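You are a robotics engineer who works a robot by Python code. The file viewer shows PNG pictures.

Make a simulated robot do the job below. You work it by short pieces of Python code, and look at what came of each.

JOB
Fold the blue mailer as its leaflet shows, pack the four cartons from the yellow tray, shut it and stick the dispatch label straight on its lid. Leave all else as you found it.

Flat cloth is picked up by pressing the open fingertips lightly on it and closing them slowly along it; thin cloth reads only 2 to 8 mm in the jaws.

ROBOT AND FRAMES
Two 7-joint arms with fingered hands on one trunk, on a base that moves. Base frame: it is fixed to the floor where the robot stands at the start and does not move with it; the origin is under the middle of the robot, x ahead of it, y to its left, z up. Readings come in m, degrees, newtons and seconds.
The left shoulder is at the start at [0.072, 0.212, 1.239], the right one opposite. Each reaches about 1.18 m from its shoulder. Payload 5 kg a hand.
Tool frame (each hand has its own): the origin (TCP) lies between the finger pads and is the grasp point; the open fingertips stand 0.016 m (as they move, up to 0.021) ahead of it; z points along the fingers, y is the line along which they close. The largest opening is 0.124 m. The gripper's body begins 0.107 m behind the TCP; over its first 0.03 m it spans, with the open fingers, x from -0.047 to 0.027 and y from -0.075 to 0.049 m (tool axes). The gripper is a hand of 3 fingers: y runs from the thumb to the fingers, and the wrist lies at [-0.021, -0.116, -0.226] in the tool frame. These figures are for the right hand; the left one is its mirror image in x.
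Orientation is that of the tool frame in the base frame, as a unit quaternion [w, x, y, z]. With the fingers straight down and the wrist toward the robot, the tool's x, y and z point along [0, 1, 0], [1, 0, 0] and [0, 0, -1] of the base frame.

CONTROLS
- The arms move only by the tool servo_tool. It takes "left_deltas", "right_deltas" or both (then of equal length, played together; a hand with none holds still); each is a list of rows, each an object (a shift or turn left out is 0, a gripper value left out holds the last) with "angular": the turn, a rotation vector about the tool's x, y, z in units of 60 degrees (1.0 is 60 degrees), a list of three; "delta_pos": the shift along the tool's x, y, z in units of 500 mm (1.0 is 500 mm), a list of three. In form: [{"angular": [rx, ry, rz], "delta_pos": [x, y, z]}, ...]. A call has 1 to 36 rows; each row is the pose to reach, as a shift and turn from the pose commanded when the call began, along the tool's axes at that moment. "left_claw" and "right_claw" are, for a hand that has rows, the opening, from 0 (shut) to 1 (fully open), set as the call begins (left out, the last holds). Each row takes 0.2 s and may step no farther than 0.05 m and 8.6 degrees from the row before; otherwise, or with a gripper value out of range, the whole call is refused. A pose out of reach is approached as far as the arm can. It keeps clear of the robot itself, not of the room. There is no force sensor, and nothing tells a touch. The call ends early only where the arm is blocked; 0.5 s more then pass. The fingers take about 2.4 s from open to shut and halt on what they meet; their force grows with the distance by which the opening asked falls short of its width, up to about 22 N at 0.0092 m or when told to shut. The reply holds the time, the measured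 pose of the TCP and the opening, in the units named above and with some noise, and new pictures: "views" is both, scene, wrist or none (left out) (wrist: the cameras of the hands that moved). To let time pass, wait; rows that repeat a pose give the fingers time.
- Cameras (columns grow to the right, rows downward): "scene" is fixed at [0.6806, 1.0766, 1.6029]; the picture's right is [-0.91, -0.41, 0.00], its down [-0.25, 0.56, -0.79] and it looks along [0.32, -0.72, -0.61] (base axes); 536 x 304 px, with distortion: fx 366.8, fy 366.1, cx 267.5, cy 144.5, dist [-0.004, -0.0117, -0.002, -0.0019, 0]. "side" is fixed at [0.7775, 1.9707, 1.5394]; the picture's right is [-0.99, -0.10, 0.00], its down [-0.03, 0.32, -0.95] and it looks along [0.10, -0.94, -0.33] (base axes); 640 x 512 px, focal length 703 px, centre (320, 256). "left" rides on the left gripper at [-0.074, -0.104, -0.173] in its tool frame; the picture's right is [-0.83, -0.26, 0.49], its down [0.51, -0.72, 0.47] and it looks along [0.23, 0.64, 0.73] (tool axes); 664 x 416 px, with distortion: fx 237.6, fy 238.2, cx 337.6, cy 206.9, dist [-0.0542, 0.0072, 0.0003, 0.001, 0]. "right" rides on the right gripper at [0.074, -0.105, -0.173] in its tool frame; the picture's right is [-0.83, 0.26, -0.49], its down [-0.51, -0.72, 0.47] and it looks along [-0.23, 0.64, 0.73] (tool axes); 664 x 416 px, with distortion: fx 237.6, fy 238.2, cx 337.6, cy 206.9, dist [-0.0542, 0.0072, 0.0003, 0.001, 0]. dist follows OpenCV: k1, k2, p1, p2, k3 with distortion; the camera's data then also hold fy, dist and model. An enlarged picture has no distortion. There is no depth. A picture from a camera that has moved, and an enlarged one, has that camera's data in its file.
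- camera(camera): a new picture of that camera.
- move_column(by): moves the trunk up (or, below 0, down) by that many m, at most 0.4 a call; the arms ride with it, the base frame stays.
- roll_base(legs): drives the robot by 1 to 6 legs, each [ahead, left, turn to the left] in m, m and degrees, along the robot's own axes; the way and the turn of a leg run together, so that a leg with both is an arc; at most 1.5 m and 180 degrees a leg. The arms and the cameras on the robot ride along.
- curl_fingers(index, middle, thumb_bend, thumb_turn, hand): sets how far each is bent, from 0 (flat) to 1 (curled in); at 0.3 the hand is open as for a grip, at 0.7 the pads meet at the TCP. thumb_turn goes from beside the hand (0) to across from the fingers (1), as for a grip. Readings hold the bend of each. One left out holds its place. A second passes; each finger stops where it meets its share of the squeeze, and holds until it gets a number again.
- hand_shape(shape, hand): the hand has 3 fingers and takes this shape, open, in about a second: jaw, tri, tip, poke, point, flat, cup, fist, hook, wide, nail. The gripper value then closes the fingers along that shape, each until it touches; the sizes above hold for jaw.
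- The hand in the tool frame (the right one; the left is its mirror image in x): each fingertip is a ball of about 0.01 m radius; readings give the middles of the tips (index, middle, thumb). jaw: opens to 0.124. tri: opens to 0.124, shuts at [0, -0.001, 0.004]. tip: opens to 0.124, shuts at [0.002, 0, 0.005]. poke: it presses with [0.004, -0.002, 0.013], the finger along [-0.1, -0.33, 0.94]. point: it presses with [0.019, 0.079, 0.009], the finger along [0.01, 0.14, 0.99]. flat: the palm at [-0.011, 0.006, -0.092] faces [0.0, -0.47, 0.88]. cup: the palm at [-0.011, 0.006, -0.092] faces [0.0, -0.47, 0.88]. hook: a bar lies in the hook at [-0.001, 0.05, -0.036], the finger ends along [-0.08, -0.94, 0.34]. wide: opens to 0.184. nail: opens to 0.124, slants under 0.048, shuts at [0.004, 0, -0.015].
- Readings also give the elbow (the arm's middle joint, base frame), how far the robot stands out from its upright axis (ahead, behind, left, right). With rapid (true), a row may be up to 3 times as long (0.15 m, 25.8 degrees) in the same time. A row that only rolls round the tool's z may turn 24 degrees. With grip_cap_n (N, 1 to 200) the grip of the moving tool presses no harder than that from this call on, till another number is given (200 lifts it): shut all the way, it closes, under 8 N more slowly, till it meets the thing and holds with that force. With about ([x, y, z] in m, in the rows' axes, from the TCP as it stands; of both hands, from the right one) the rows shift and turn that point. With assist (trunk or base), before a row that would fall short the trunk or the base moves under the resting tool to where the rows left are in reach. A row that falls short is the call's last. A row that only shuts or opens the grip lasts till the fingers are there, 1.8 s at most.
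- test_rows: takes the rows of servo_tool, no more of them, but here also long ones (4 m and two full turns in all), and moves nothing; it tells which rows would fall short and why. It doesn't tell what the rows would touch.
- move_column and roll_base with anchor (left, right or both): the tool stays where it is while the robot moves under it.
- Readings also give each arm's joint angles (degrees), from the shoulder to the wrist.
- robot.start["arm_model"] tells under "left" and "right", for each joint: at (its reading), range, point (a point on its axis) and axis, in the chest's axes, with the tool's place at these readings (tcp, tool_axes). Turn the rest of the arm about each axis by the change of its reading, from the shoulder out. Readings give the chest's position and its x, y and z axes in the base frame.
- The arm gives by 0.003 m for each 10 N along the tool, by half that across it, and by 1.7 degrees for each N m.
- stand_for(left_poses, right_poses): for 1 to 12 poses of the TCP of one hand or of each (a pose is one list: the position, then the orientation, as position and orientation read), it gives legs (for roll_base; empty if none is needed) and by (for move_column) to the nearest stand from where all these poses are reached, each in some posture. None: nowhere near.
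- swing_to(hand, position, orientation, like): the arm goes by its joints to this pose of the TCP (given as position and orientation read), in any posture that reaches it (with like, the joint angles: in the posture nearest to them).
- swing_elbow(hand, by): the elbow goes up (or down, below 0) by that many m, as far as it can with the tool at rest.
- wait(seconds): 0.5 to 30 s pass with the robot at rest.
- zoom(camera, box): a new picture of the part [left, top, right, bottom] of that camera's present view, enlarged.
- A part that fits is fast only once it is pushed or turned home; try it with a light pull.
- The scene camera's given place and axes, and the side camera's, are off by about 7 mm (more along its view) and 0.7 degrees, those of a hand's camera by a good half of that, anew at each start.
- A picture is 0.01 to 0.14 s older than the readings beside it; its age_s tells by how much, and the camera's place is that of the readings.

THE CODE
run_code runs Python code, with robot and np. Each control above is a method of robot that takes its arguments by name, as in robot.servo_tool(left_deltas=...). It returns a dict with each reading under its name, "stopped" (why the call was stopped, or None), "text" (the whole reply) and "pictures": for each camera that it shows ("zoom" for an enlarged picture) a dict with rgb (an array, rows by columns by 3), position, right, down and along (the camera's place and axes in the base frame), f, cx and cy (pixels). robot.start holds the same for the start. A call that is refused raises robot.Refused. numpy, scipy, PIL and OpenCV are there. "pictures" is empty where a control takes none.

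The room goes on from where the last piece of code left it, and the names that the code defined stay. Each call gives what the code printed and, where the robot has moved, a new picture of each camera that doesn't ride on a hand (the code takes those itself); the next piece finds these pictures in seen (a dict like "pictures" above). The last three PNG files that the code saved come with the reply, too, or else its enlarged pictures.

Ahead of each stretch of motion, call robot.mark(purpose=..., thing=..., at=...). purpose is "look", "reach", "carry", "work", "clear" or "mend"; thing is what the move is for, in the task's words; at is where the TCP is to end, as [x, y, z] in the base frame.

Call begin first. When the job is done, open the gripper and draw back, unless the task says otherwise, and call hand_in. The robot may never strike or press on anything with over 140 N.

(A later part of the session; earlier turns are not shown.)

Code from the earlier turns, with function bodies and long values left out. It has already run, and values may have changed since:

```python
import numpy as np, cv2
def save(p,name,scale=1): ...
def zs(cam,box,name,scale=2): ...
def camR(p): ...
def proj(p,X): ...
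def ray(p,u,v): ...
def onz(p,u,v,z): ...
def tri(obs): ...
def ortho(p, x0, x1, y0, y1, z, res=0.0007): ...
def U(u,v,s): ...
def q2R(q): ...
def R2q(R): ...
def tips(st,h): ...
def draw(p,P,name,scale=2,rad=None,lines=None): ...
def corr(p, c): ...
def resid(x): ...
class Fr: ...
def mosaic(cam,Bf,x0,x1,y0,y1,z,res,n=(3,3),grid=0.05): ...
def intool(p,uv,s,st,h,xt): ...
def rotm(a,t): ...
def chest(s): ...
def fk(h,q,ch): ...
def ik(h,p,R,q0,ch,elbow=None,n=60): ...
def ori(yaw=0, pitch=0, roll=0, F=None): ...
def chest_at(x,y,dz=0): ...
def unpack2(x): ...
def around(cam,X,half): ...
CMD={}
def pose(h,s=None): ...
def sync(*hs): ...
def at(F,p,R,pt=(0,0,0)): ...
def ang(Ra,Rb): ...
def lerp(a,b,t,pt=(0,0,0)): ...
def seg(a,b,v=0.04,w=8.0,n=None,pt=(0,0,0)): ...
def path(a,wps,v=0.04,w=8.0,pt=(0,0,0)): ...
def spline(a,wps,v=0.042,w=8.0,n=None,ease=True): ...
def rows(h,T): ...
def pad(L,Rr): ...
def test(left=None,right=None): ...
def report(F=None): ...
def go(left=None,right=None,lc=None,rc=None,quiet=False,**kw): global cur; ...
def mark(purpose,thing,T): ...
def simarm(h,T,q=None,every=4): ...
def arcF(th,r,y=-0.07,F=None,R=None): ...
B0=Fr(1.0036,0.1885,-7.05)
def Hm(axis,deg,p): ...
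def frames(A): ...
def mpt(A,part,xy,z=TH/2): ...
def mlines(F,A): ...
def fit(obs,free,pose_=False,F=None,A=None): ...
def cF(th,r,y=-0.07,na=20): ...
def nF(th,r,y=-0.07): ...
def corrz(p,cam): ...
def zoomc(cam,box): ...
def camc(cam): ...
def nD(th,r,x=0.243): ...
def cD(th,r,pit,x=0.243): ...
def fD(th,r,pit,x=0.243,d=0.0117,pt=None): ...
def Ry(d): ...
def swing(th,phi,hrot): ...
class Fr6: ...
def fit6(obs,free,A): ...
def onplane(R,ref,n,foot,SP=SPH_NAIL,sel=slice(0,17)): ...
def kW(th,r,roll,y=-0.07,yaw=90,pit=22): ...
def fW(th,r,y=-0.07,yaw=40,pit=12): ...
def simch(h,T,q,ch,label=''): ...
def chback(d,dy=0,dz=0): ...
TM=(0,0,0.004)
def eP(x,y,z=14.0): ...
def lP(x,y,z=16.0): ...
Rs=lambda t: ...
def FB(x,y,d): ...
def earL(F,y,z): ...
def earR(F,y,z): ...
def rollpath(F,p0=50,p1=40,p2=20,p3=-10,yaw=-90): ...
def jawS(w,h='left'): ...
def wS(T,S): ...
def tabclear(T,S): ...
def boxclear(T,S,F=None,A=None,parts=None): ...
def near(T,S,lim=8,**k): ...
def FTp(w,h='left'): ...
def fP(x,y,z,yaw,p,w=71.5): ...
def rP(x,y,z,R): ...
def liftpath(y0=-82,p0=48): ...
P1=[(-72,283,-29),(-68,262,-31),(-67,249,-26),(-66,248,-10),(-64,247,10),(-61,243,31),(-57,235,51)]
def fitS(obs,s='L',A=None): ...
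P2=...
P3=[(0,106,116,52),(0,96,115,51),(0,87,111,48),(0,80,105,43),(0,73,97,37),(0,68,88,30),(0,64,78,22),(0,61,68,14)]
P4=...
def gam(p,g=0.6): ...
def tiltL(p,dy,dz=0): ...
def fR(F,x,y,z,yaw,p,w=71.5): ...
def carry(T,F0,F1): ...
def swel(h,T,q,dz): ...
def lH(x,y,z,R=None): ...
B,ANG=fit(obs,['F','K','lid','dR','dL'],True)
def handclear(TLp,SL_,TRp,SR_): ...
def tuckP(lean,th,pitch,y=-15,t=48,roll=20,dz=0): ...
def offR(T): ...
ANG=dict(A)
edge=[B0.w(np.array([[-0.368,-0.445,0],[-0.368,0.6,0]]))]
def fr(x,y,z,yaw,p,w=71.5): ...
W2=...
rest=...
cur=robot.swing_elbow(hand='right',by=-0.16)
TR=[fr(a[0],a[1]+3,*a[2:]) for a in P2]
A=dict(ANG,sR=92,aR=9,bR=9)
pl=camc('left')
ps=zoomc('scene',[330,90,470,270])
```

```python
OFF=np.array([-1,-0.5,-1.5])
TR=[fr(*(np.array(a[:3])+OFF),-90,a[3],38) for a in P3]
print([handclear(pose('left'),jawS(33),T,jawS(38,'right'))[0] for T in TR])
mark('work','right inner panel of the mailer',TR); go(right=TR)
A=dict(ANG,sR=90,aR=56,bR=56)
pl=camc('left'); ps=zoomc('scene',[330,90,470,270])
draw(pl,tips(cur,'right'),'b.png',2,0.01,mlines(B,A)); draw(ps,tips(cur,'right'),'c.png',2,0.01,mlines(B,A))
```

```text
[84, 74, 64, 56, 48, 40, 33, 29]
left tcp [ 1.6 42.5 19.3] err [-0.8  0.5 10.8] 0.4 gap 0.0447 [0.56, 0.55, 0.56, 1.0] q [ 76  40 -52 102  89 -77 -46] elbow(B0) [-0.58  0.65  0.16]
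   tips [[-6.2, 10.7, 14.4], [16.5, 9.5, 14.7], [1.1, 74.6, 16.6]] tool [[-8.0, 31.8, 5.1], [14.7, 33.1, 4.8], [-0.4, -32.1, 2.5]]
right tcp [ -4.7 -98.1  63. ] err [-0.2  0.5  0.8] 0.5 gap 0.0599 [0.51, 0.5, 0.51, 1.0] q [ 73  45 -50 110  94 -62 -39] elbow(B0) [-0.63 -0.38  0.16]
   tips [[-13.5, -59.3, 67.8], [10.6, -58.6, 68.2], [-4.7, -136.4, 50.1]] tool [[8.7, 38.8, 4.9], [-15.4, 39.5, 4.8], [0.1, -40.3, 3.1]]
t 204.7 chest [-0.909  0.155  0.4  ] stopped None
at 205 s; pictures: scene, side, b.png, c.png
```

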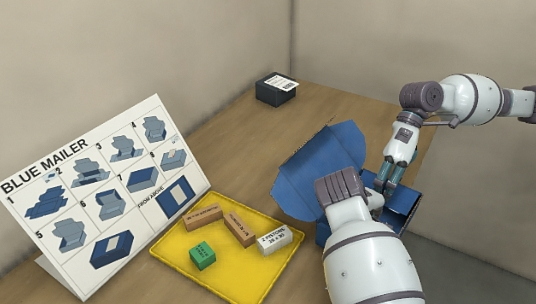

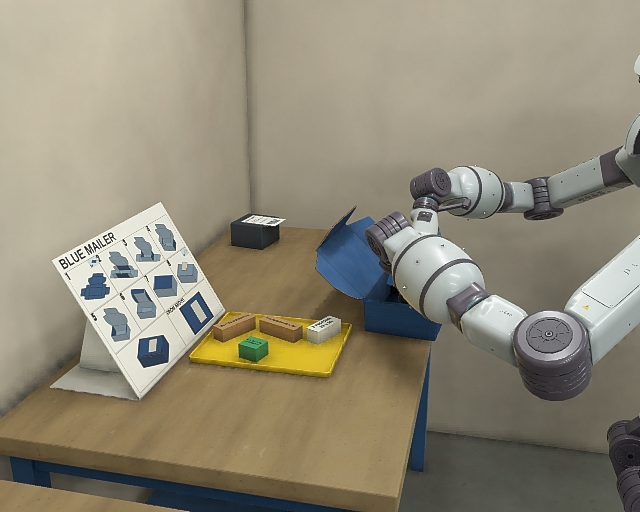

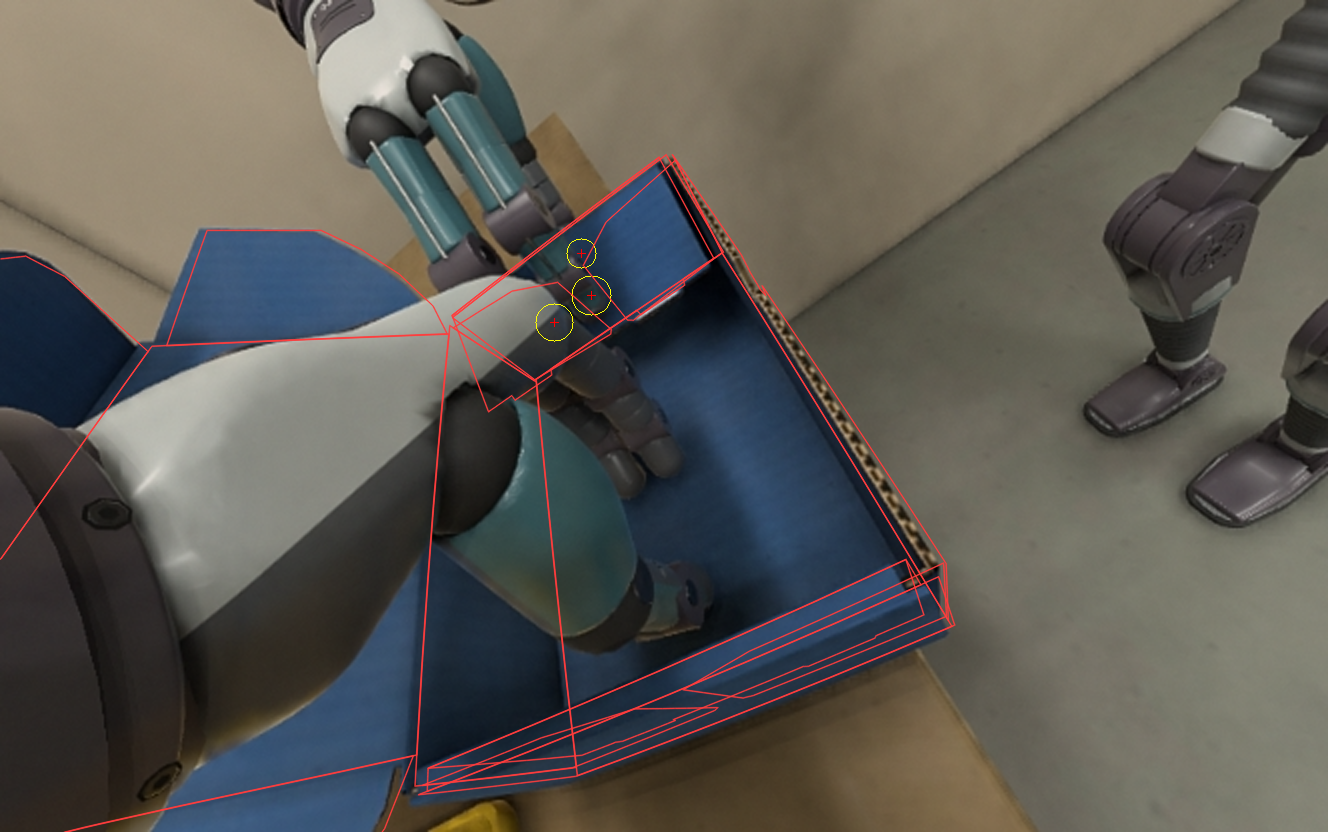

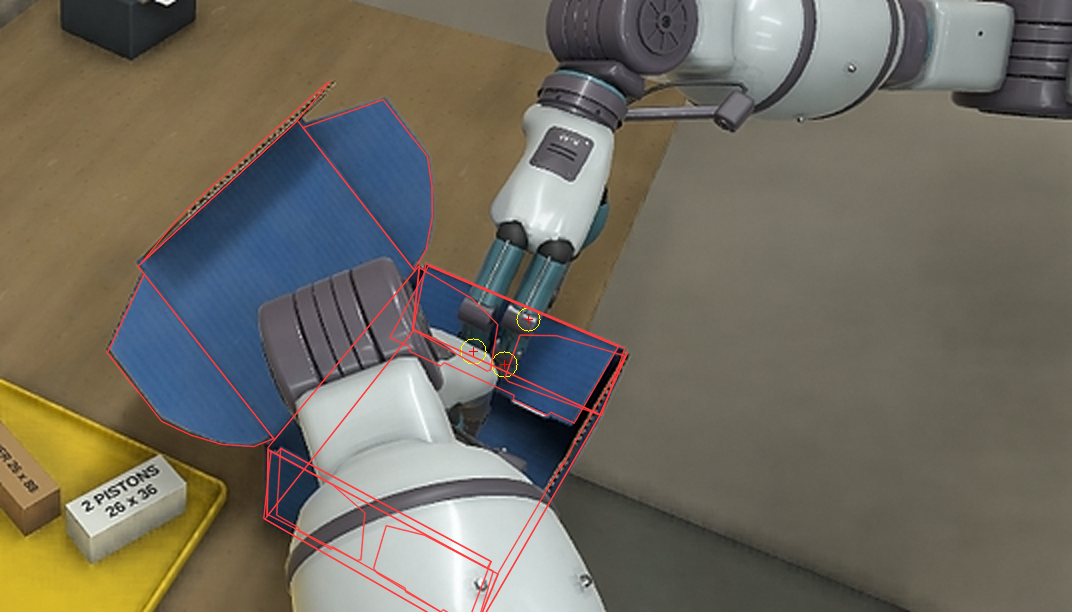

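```python
OFF=np.array([0,-0.5,-1.0])
TR=[fr(*(np.array(a[:3])+OFF),-90,a[3],a[4]) for a in P4[:5]]+[fr(*(np.array([0,103,z])+OFF),-90,-7,14.7) for z in (25,25.5,26,26,26,26)]
mark('work','right inner panel tabs of the mailer',TR); go(right=TR,rc=0.0)
p0,R0=CMD['right']; piv=B.w([0,-0.119,0.029])
def tiltR(p,dy,dz=0):
    R=ori(90,p,0); return (piv+R@R0.T@(p0-piv)+B.R@np.array([0,-dy,dz])/1000,R)
pa=around('left',B.w([-0.042,-0.108,0.003]),0.035); draw(gam(pa),None,'a.png',2)
```

```text
left tcp [ 1.7 42.4 19.3] err [-0.7  0.4 10.8] 0.4 gap 0.0447 [0.56, 0.55, 0.56, 1.0] q [ 76  41 -52 102  89 -77 -46] elbow(B0) [-0.58  0.65  0.16]
   tips [[-6.2, 10.6, 14.4], [16.6, 9.4, 14.7], [1.1, 74.5, 16.6]] tool [[-8.0, 31.8, 5.1], [14.7, 33.1, 4.8], [-0.4, -32.1, 2.5]]
right tcp [  -3.1 -114.8   32.5] err [0.4 1.7 0.7] 0.4 gap 0.0453 [0.51, 0.5, 0.62, 1.0] q [ 81  42 -59 109  80 -76 -28] elbow(B0) [-0.58 -0.36  0.19]
   tips [[-11.7, -76.8, 22.8], [12.4, -76.2, 22.9], [-3.8, -137.8, 32.7]] tool [[8.7, 38.8, 4.9], [-15.4, 39.5, 4.8], [0.6, -22.9, 2.7]]
t 207.2 chest [-0.909  0.155  0.4  ] stopped None
at 207 s; pictures: scene, side, a.png
```

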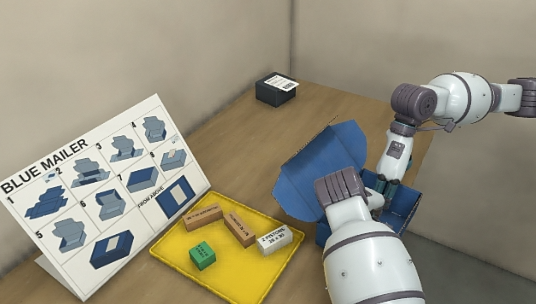

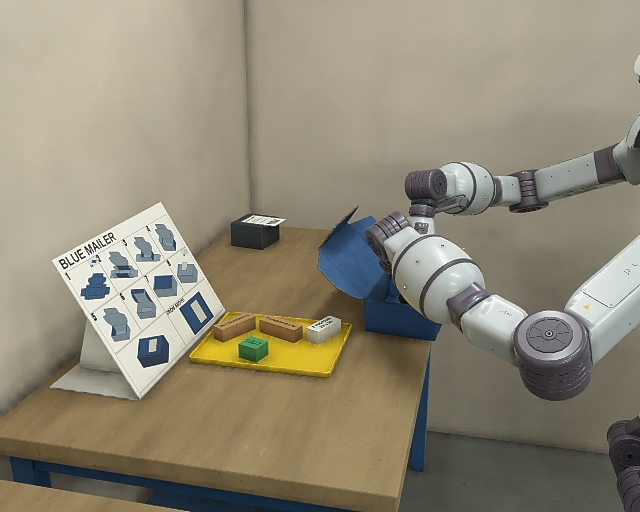

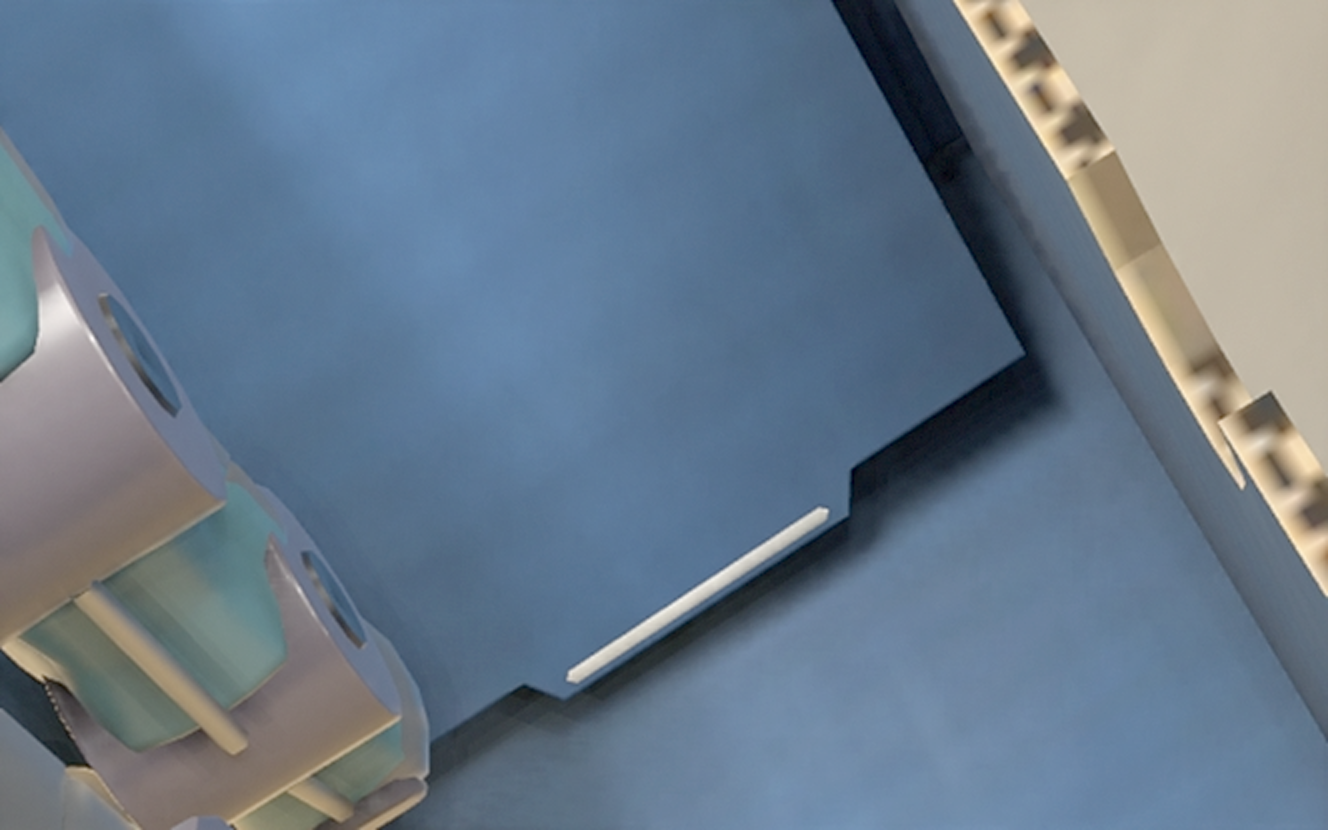

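```python
TR=[tiltR(-7,0)]*3+[tiltR(-7+1.0*i,1.2*i) for i in range(1,12)]+[tiltR(4,13.2)]*2
go(right=TR)
pa=around('left',B.w([-0.042,-0.112,0.003]),0.03); draw(gam(pa),None,'a.png',2)
```

```text
left tcp [ 1.9 42.2 19.5] err [-0.5  0.2 11. ] 0.4 gap 0.0446 [0.56, 0.55, 0.56, 1.0] q [ 76  40 -52 102  89 -77 -46] elbow(B0) [-0.58  0.65  0.16]
   tips [[-5.9, 10.3, 14.6], [16.8, 9.2, 14.9], [1.3, 74.3, 16.8]] tool [[-8.0, 31.8, 5.1], [14.7, 33.1, 4.8], [-0.4, -32.1, 2.5]]
right tcp [  -2.3 -127.2   30.8] err [ 1.2  3.1 -1.4] 0.3 gap 0.0227 [0.59, 0.59, 0.73, 1.0] q [ 76  46 -54 109  88 -68 -36] elbow(B0) [-0.62 -0.38  0.17]
   tips [[-10.1, -98.6, 28.1], [13.1, -99.0, 28.3], [-4.0, -129.8, 29.4]] tool [[7.8, 28.4, 4.6], [-15.4, 27.9, 4.4], [1.8, -2.7, 1.2]]
t 212.0 chest [-0.908  0.155  0.4  ] stopped None
at 212 s; pictures: scene, side, a.png
```

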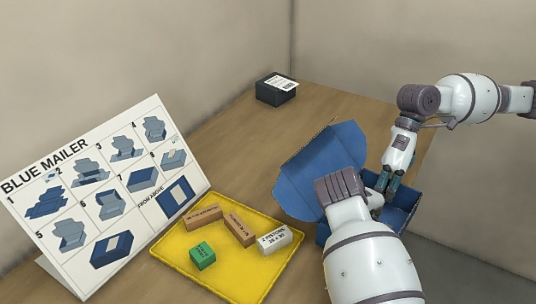

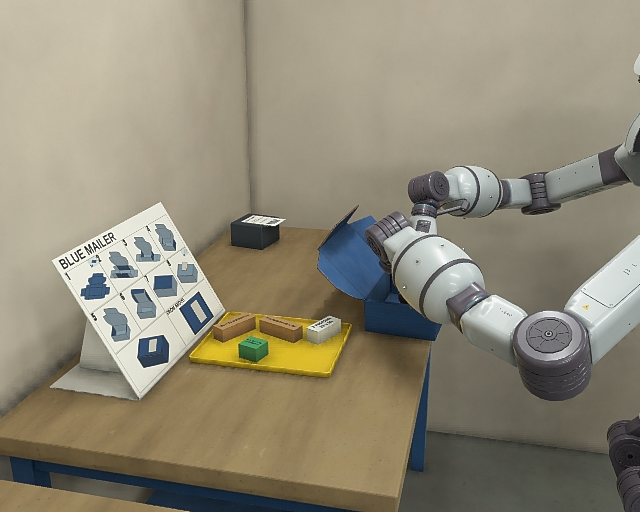

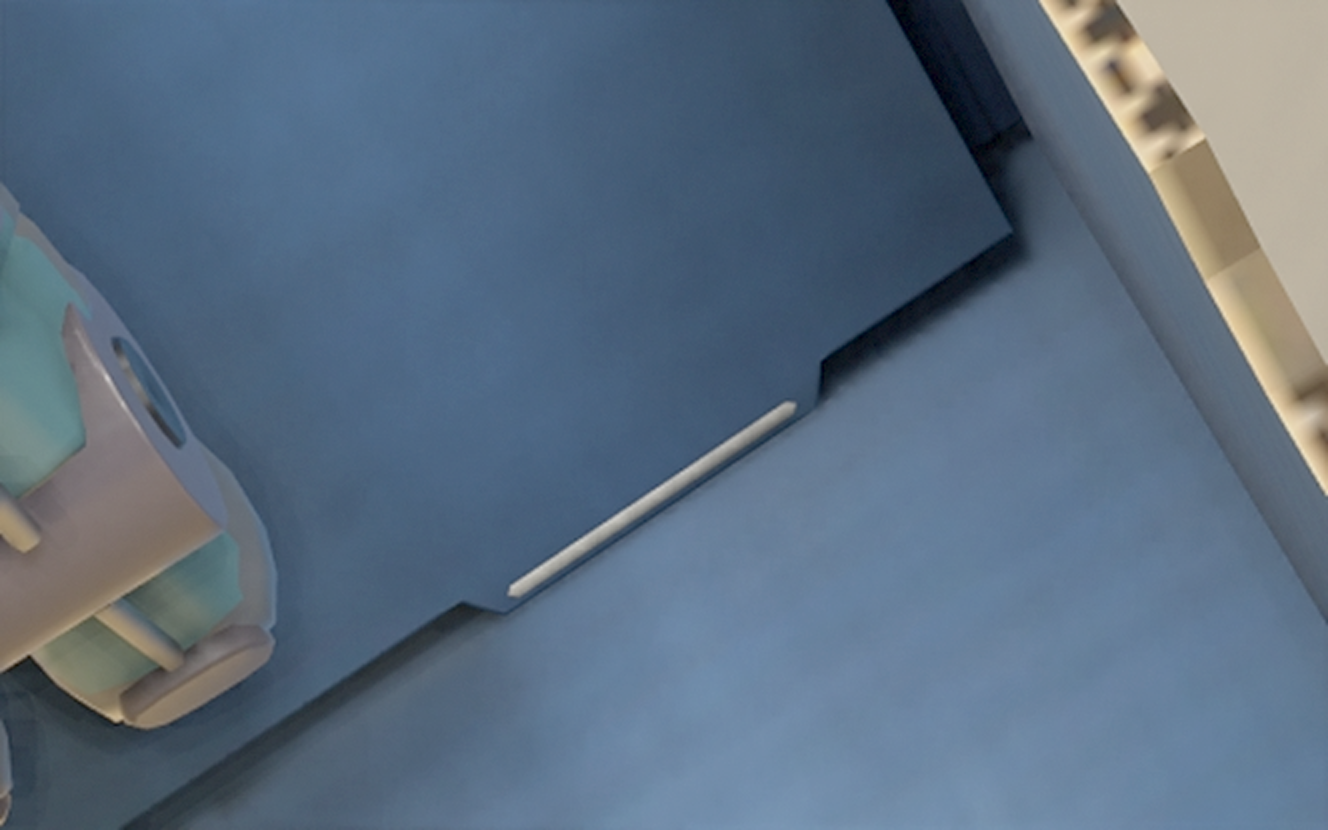

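```python
TR=[tiltR(4+0.4*i,13.2+1.4*i) for i in range(1,7)]+[tiltR(6.4,21.6)]
go(right=TR)
pa=around('left',B.w([-0.042,-0.112,0.003]),0.03); draw(gam(pa),None,'a.png',2)
```

```text
left tcp [ 0.8 40.9 20.7] err [-1.6 -1.1 12.2] 0.7 gap 0.0446 [0.54, 0.55, 0.57, 1.0] q [ 76  40 -52 102  89 -77 -47] elbow(B0) [-0.58  0.65  0.16]
   tips [[-6.9, 6.7, 16.2], [15.6, 7.8, 16.3], [0.9, 71.6, 17.5]] tool [[-7.8, 34.1, 4.9], [14.7, 33.1, 4.8], [0.2, -30.7, 2.8]]
right tcp [  -2.5 -135.    30.5] err [ 1.   3.8 -1.8] 0.6 gap 0.0172 [0.61, 0.61, 0.73, 1.0] q [ 74  47 -53 109  90 -66 -39] elbow(B0) [-0.63 -0.39  0.17]
   tips [[-10.3, -111.1, 30.0], [13.6, -109.3, 30.2], [-2.1, -135.8, 29.8]] tool [[7.6, 23.8, 3.1], [-16.3, 25.4, 3.2], [-0.4, -0.9, 0.6]]
t 214.1 chest [-0.908  0.155  0.4  ] stopped None
at 214 s; pictures: scene, side, a.png
```

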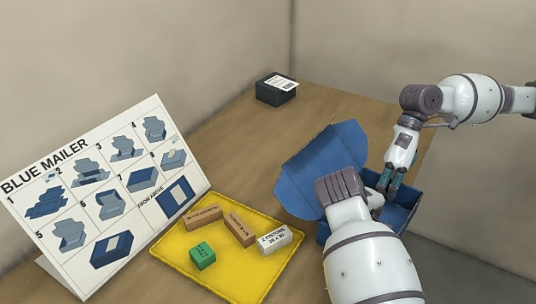

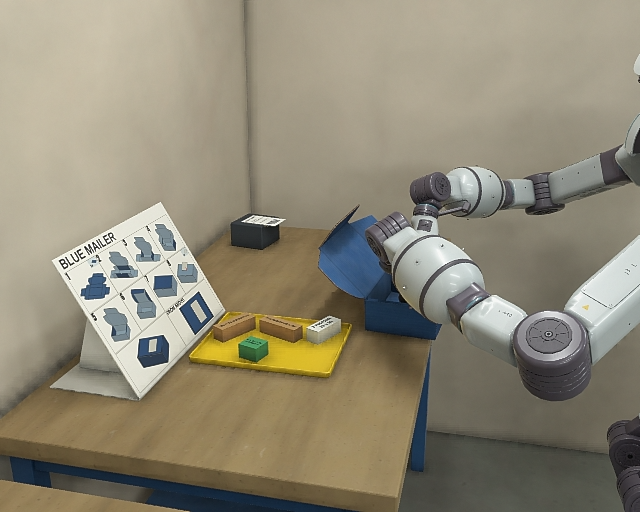

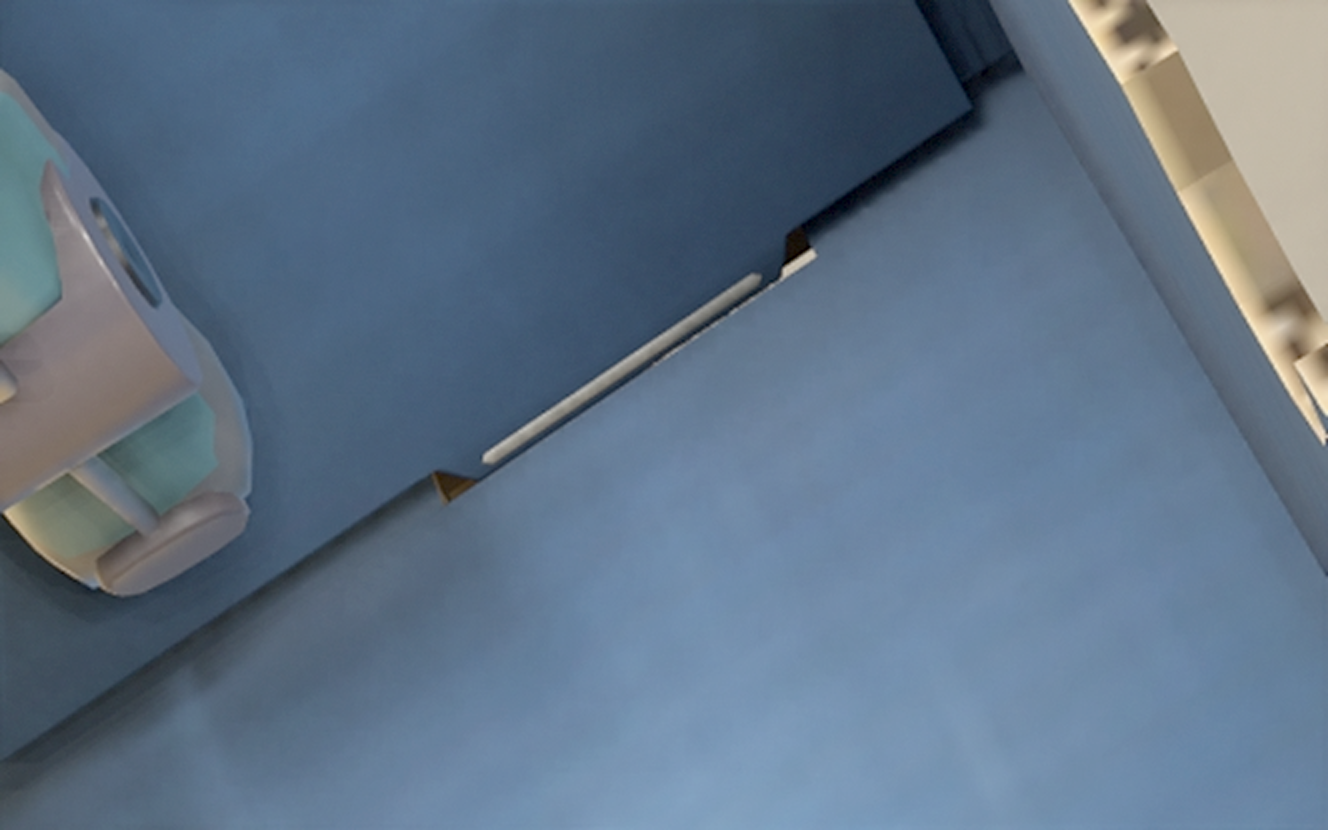

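```python
p0,R0=CMD['right']; piv=B.w([0,-0.124,0.031])
TR=[tiltR(6.4-2.0*i,-0.3*i,-0.6*i) for i in range(1,5)]
go(right=TR)
pa=around('left',B.w([-0.042,-0.116,0.003]),0.03); draw(gam(pa),None,'a.png',2)
pl=camc('left'); ps=zoomc('scene',[270,90,470,290]); pd=zoomc('side',[310,165,460,350])
ANG.update(sR=90,aR=90,bR=90,eFR=90,eKR=90,K=87.5,F=87.5)
draw(pl,None,'b.png',2,lines=mlines(B,ANG)); draw(pd,None,'c.png',2,lines=mlines(B,ANG))
```

```text
left tcp [ 0.7 41.1 20.6] err [-1.7 -0.9 12.1] 0.7 gap 0.0446 [0.54, 0.55, 0.57, 1.0] q [ 76  40 -52 102  89 -77 -46] elbow(B0) [-0.58  0.65  0.16]
   tips [[-6.9, 6.9, 16.1], [15.6, 8.0, 16.2], [0.9, 70.4, 17.3]] tool [[-7.8, 34.1, 4.9], [14.7, 33.1, 4.8], [0.3, -29.3, 3.0]]
right tcp [  -3.1 -134.5   31.9] err [ 0.4  2.7 -0. ] 0.4 gap 0.0173 [0.62, 0.62, 0.72, 1.0] q [ 78  45 -56 109  85 -72 -33] elbow(B0) [-0.6  -0.38  0.18]
   tips [[-10.8, -110.9, 28.2], [11.7, -110.7, 28.2], [-3.7, -135.1, 30.9]] tool [[7.6, 23.8, 3.1], [-14.9, 23.9, 3.2], [0.6, -0.5, 1.0]]
t 215.2 chest [-0.909  0.155  0.4  ] stopped None
at 215 s; pictures: scene, side, a.png, b.png, c.png
```

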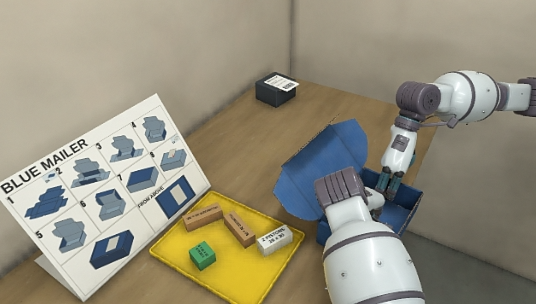

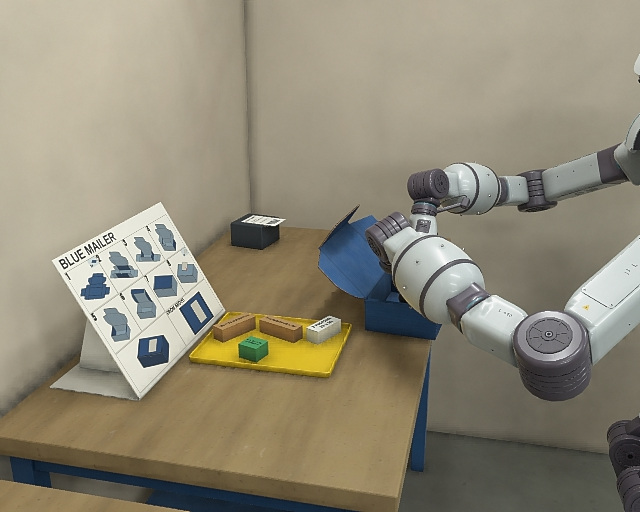

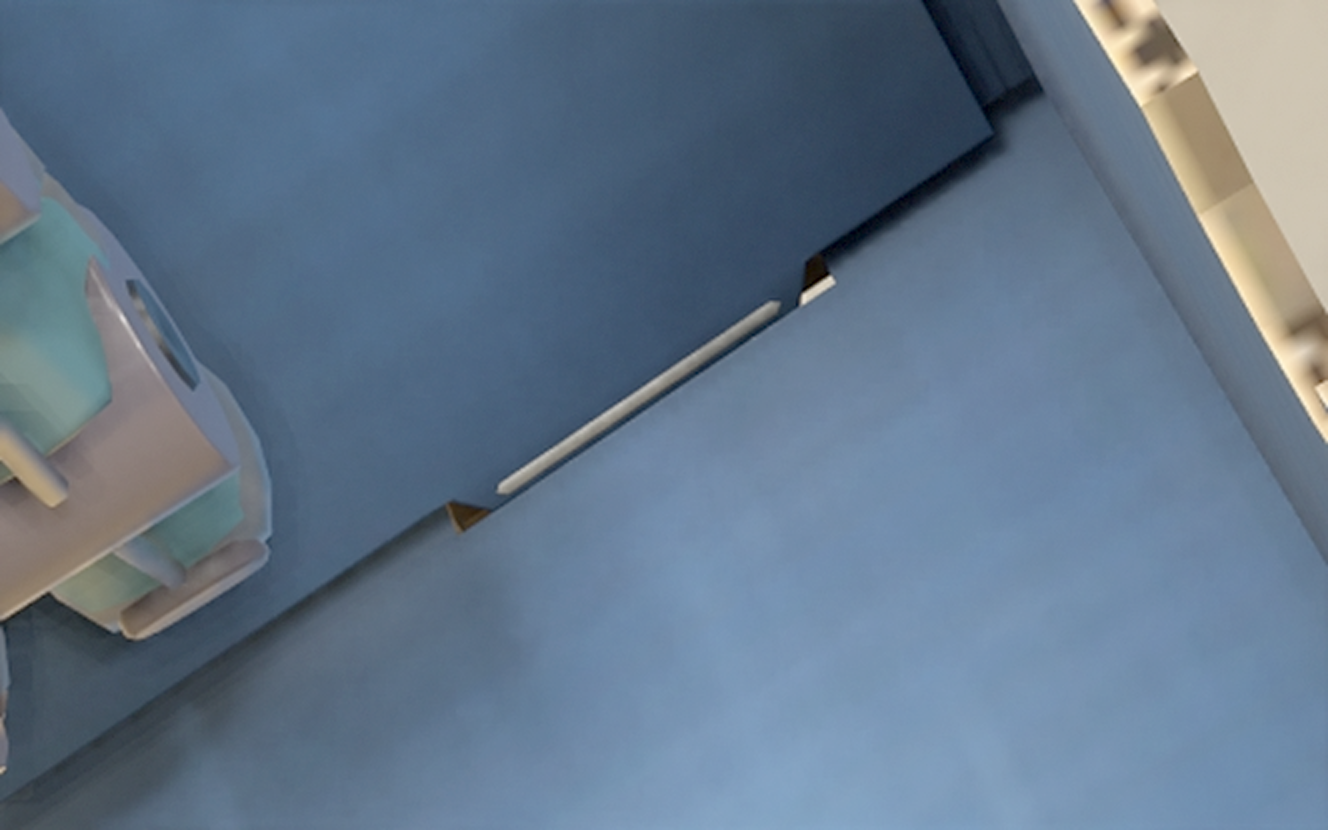

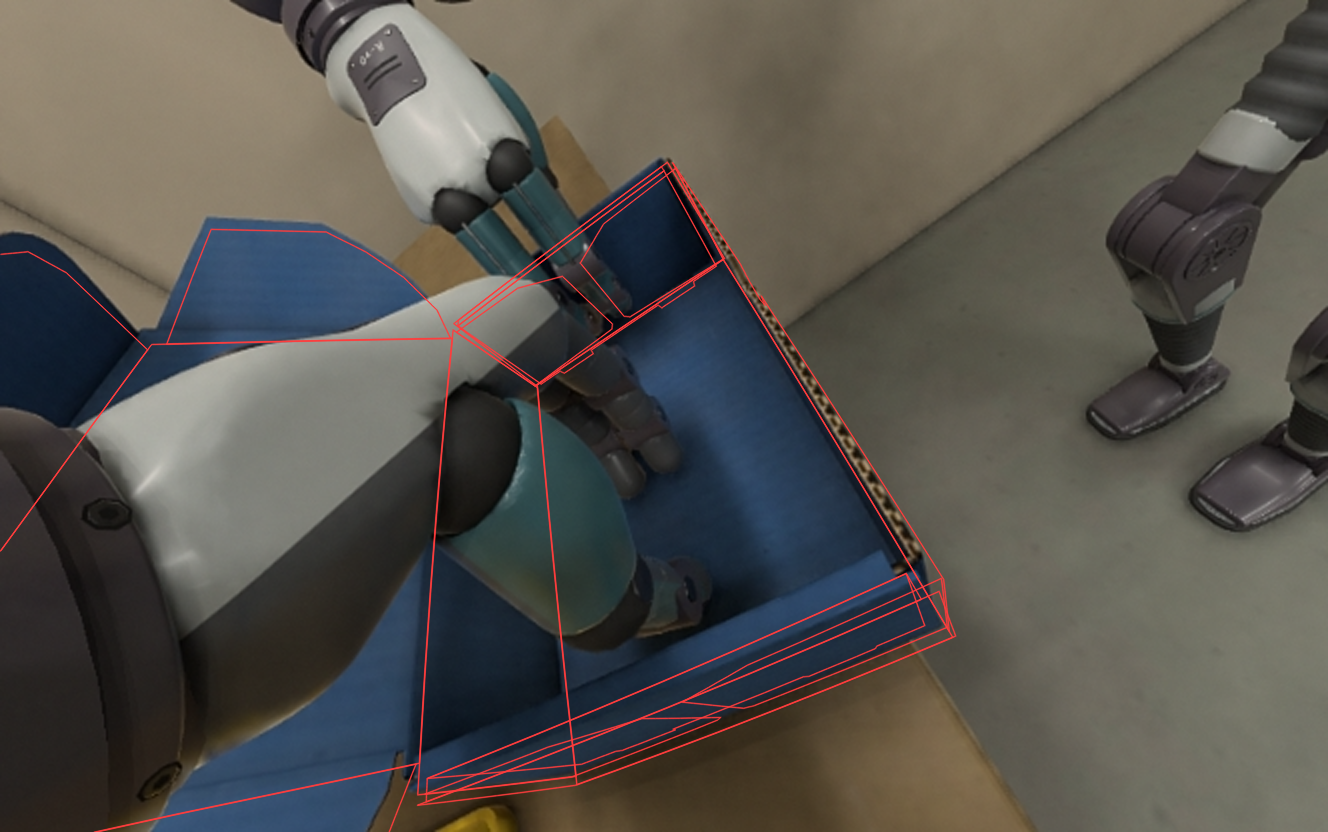

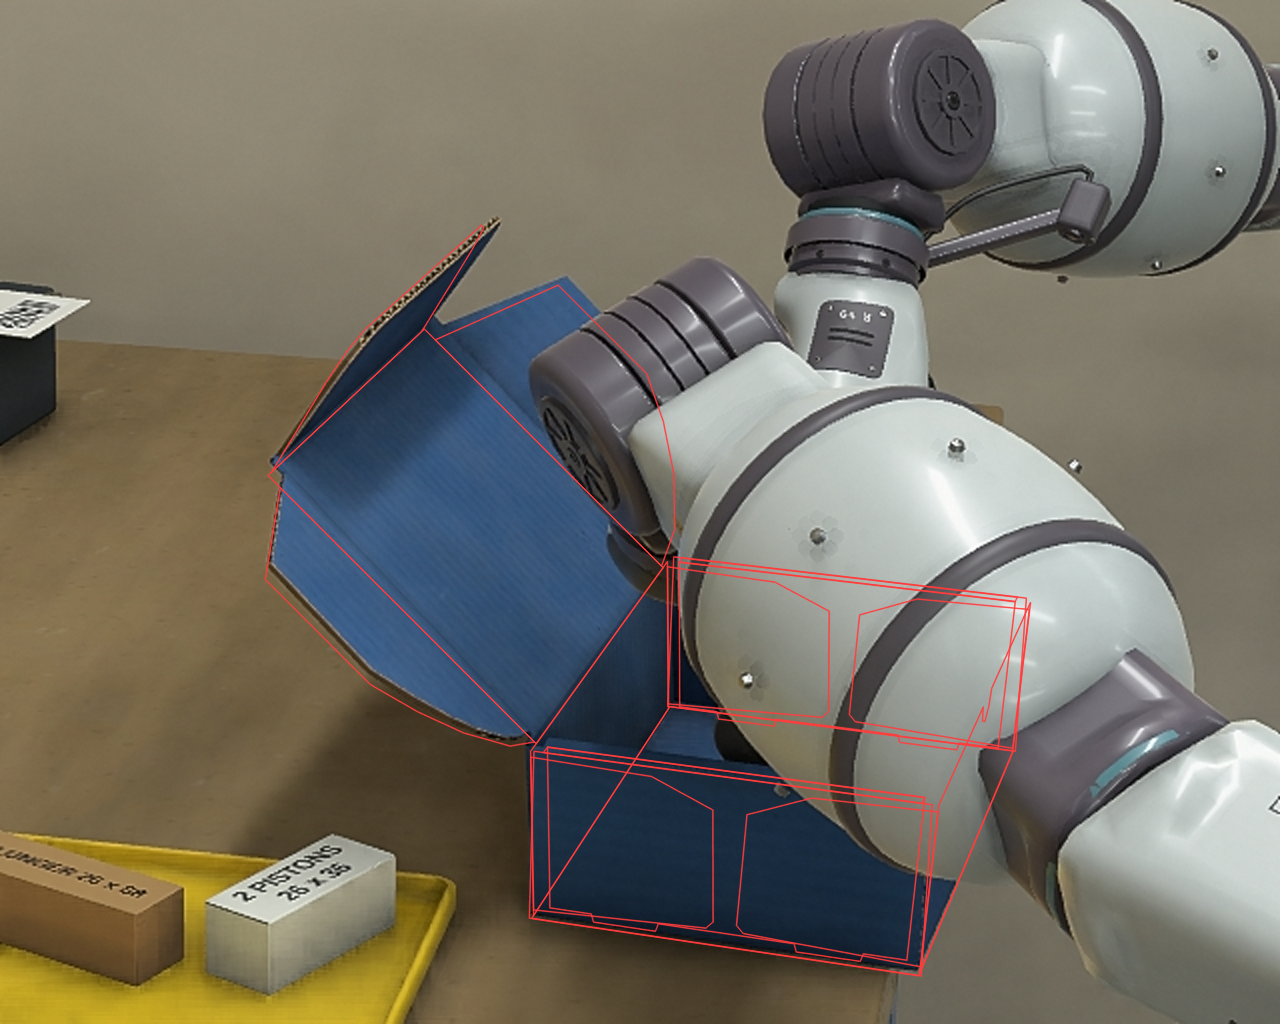

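```python
w=B.w([0,-0.005,0]); B=Fr(w[0],w[1],B.deg)
F=FB(-262,115,0)
tgtR=carry(CMD['right'],B,F); tgtR=(tgtR[0]+[0,0,0.0005],tgtR[1])
Bprev=B
up=[lH(2,46,14),lH(2,44,27)]
B=F
TL=up+spline(up[-1],[lH(2,18,28)],n=6)+[lH(2,18,14),lH(2,18,4.5)]
TR=[CMD['right']]*2+spline(CMD['right'],[tgtR],n=6)
mark('carry','blue mailer',TR); go(left=TL,right=TR)
p0,R0=CMD['right']
def rH(x,y,z,R): return at(B,np.array([x,y,z])/1000,R,TM)
TR=[(p0,R0),(p0+B.R@np.array([0,0.004,0.002]),R0),rH(-3,-122,40,ori(90,0,0)),rH(-3,-121,68,ori(90,3,0)),rH(-3,-123,96,ori(90,8,0))]
mark('clear','right wall of the mailer',TR); go(right=TR,rc=0.37)
pl=camc('left'); ps=zoomc('scene',[270,70,470,270]); pa=around('left',B.w([-0.03,-0.114,0.02]),0.05)
draw(pl,None,'a.png',2,lines=mlines(B,ANG)); draw(ps,None,'b.png',2,lines=mlines(B,ANG)); draw(gam(pa),None,'c.png',2)
```

```text
left tcp [ 0.  19.6 19.9] err [-2.   1.6 11.4] 0.2 gap 0.0462 [0.56, 0.55, 0.55, 1.0] q [ 81  29 -56  93  84 -77 -44] elbow(B0) [-0.52  0.57  0.15]
   tips [[-11.6, -10.5, 15.4], [11.3, -14.8, 15.2], [3.0, 52.9, 17.4]] tool [[-8.6, 31.1, 4.6], [14.7, 33.1, 4.8], [-0.3, -33.5, 2.4]]
right tcp [  -0.5 -130.    33.4] err [3.  2.2 1. ] 0.4 gap 0.0159 [0.63, 0.63, 0.72, 1.0] q [ 81  46 -54  97  93 -77 -50] elbow(B0) [-0.59 -0.38  0.2 ]
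   tips [[-8.4, -108.1, 30.6], [13.6, -107.0, 29.8], [-0.8, -133.2, 30.4]] tool [[7.8, 22.0, 2.1], [-14.2, 23.1, 2.9], [0.3, -3.1, 3.1]]
t 217.7 chest [-0.907  0.155  0.4  ] stopped None
left tcp [ 0.  19.5 19.8] err [-2.   1.5 11.3] 0.3 gap 0.0481 [0.56, 0.54, 0.54, 1.0] q [ 81  29 -56  93  84 -77 -44] elbow(B0) [-0.52  0.57  0.15]
   tips [[-11.2, -11.5, 15.2], [12.7, -16.7, 16.0], [3.1, 52.8, 17.3]] tool [[-8.0, 31.9, 4.6], [16.3, 34.7, 3.9], [-0.3, -33.5, 2.4]]
right tcp [  -2.4 -123.9  100.7] err [ 0.6 -0.4  0.7] 0.2 gap 0.0524 [0.55, 0.49, 0.54, 1.0] q [ 81  47 -49  97 102 -76 -52] elbow(B0) [-0.6  -0.39  0.21]
   tips [[-11.2, -90.4, 100.3], [13.7, -82.2, 101.5], [-2.4, -157.0, 92.7]] tool [[8.8, 33.2, 5.0], [-16.1, 41.4, 5.0], [0.0, -33.9, 3.3]]
t 220.2 chest [-0.91   0.155  0.4  ] stopped None
at 220 s; pictures: scene, side, a.png, b.png, c.png
```

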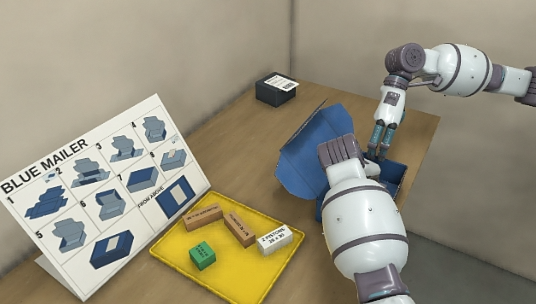

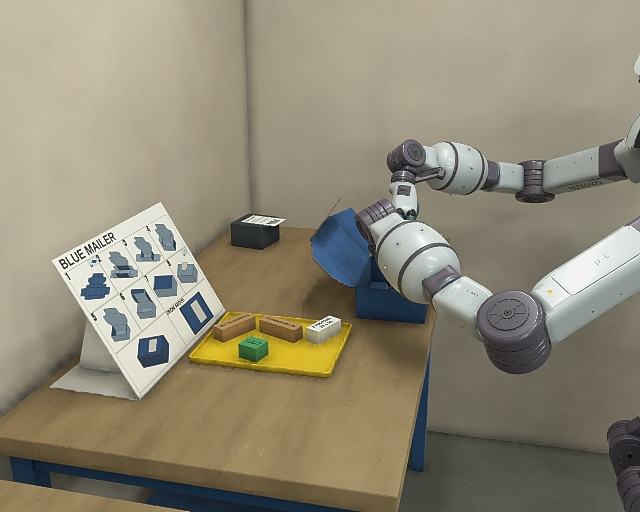

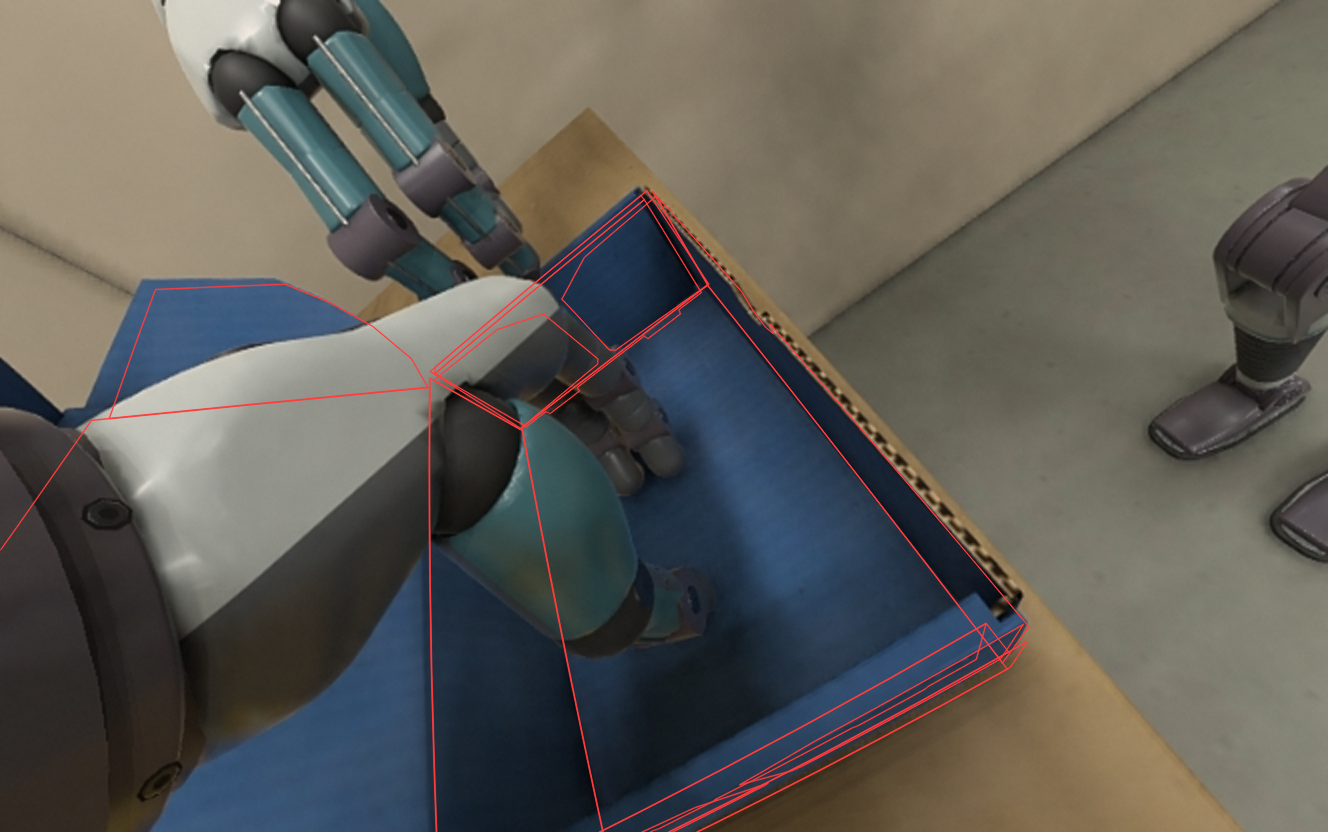

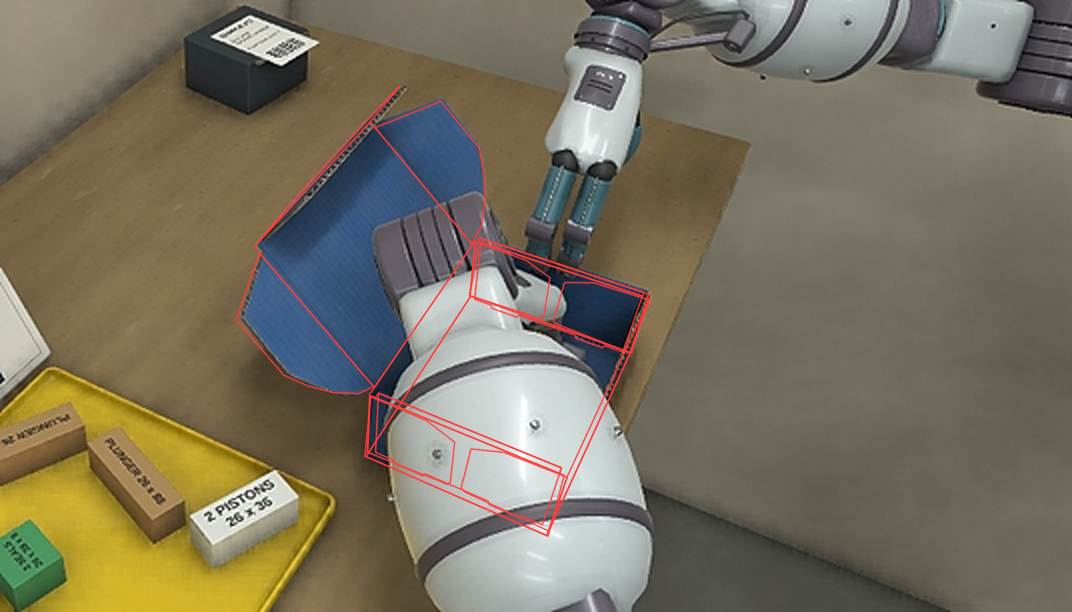

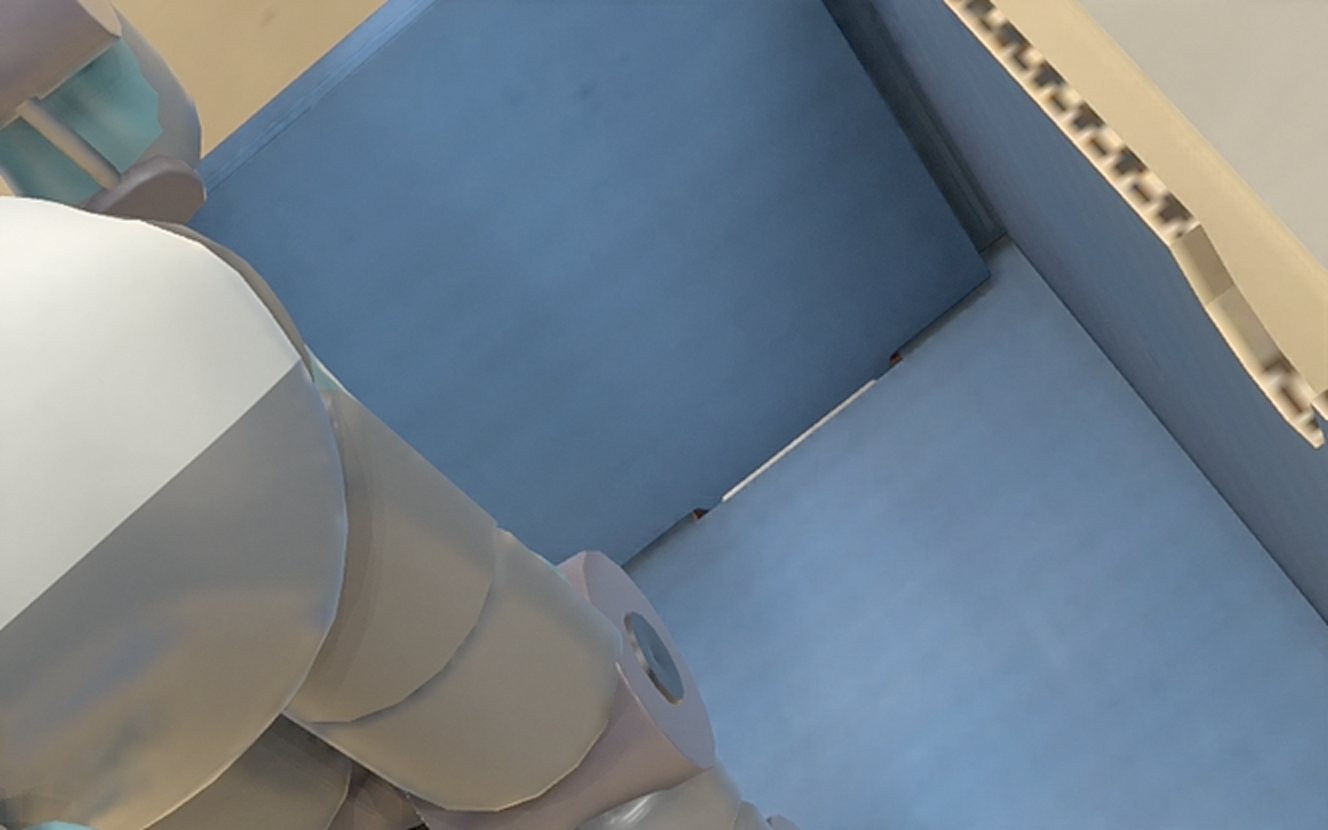

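```python
pd=zoomc('side',[295,165,450,350]); pr=camc('right')
draw(pd,None,'a.png',2,lines=mlines(B,ANG)); draw(pr,None,'b.png',2,lines=mlines(B,ANG))
```

```text
at 220 s; pictures: a.png, b.png
```

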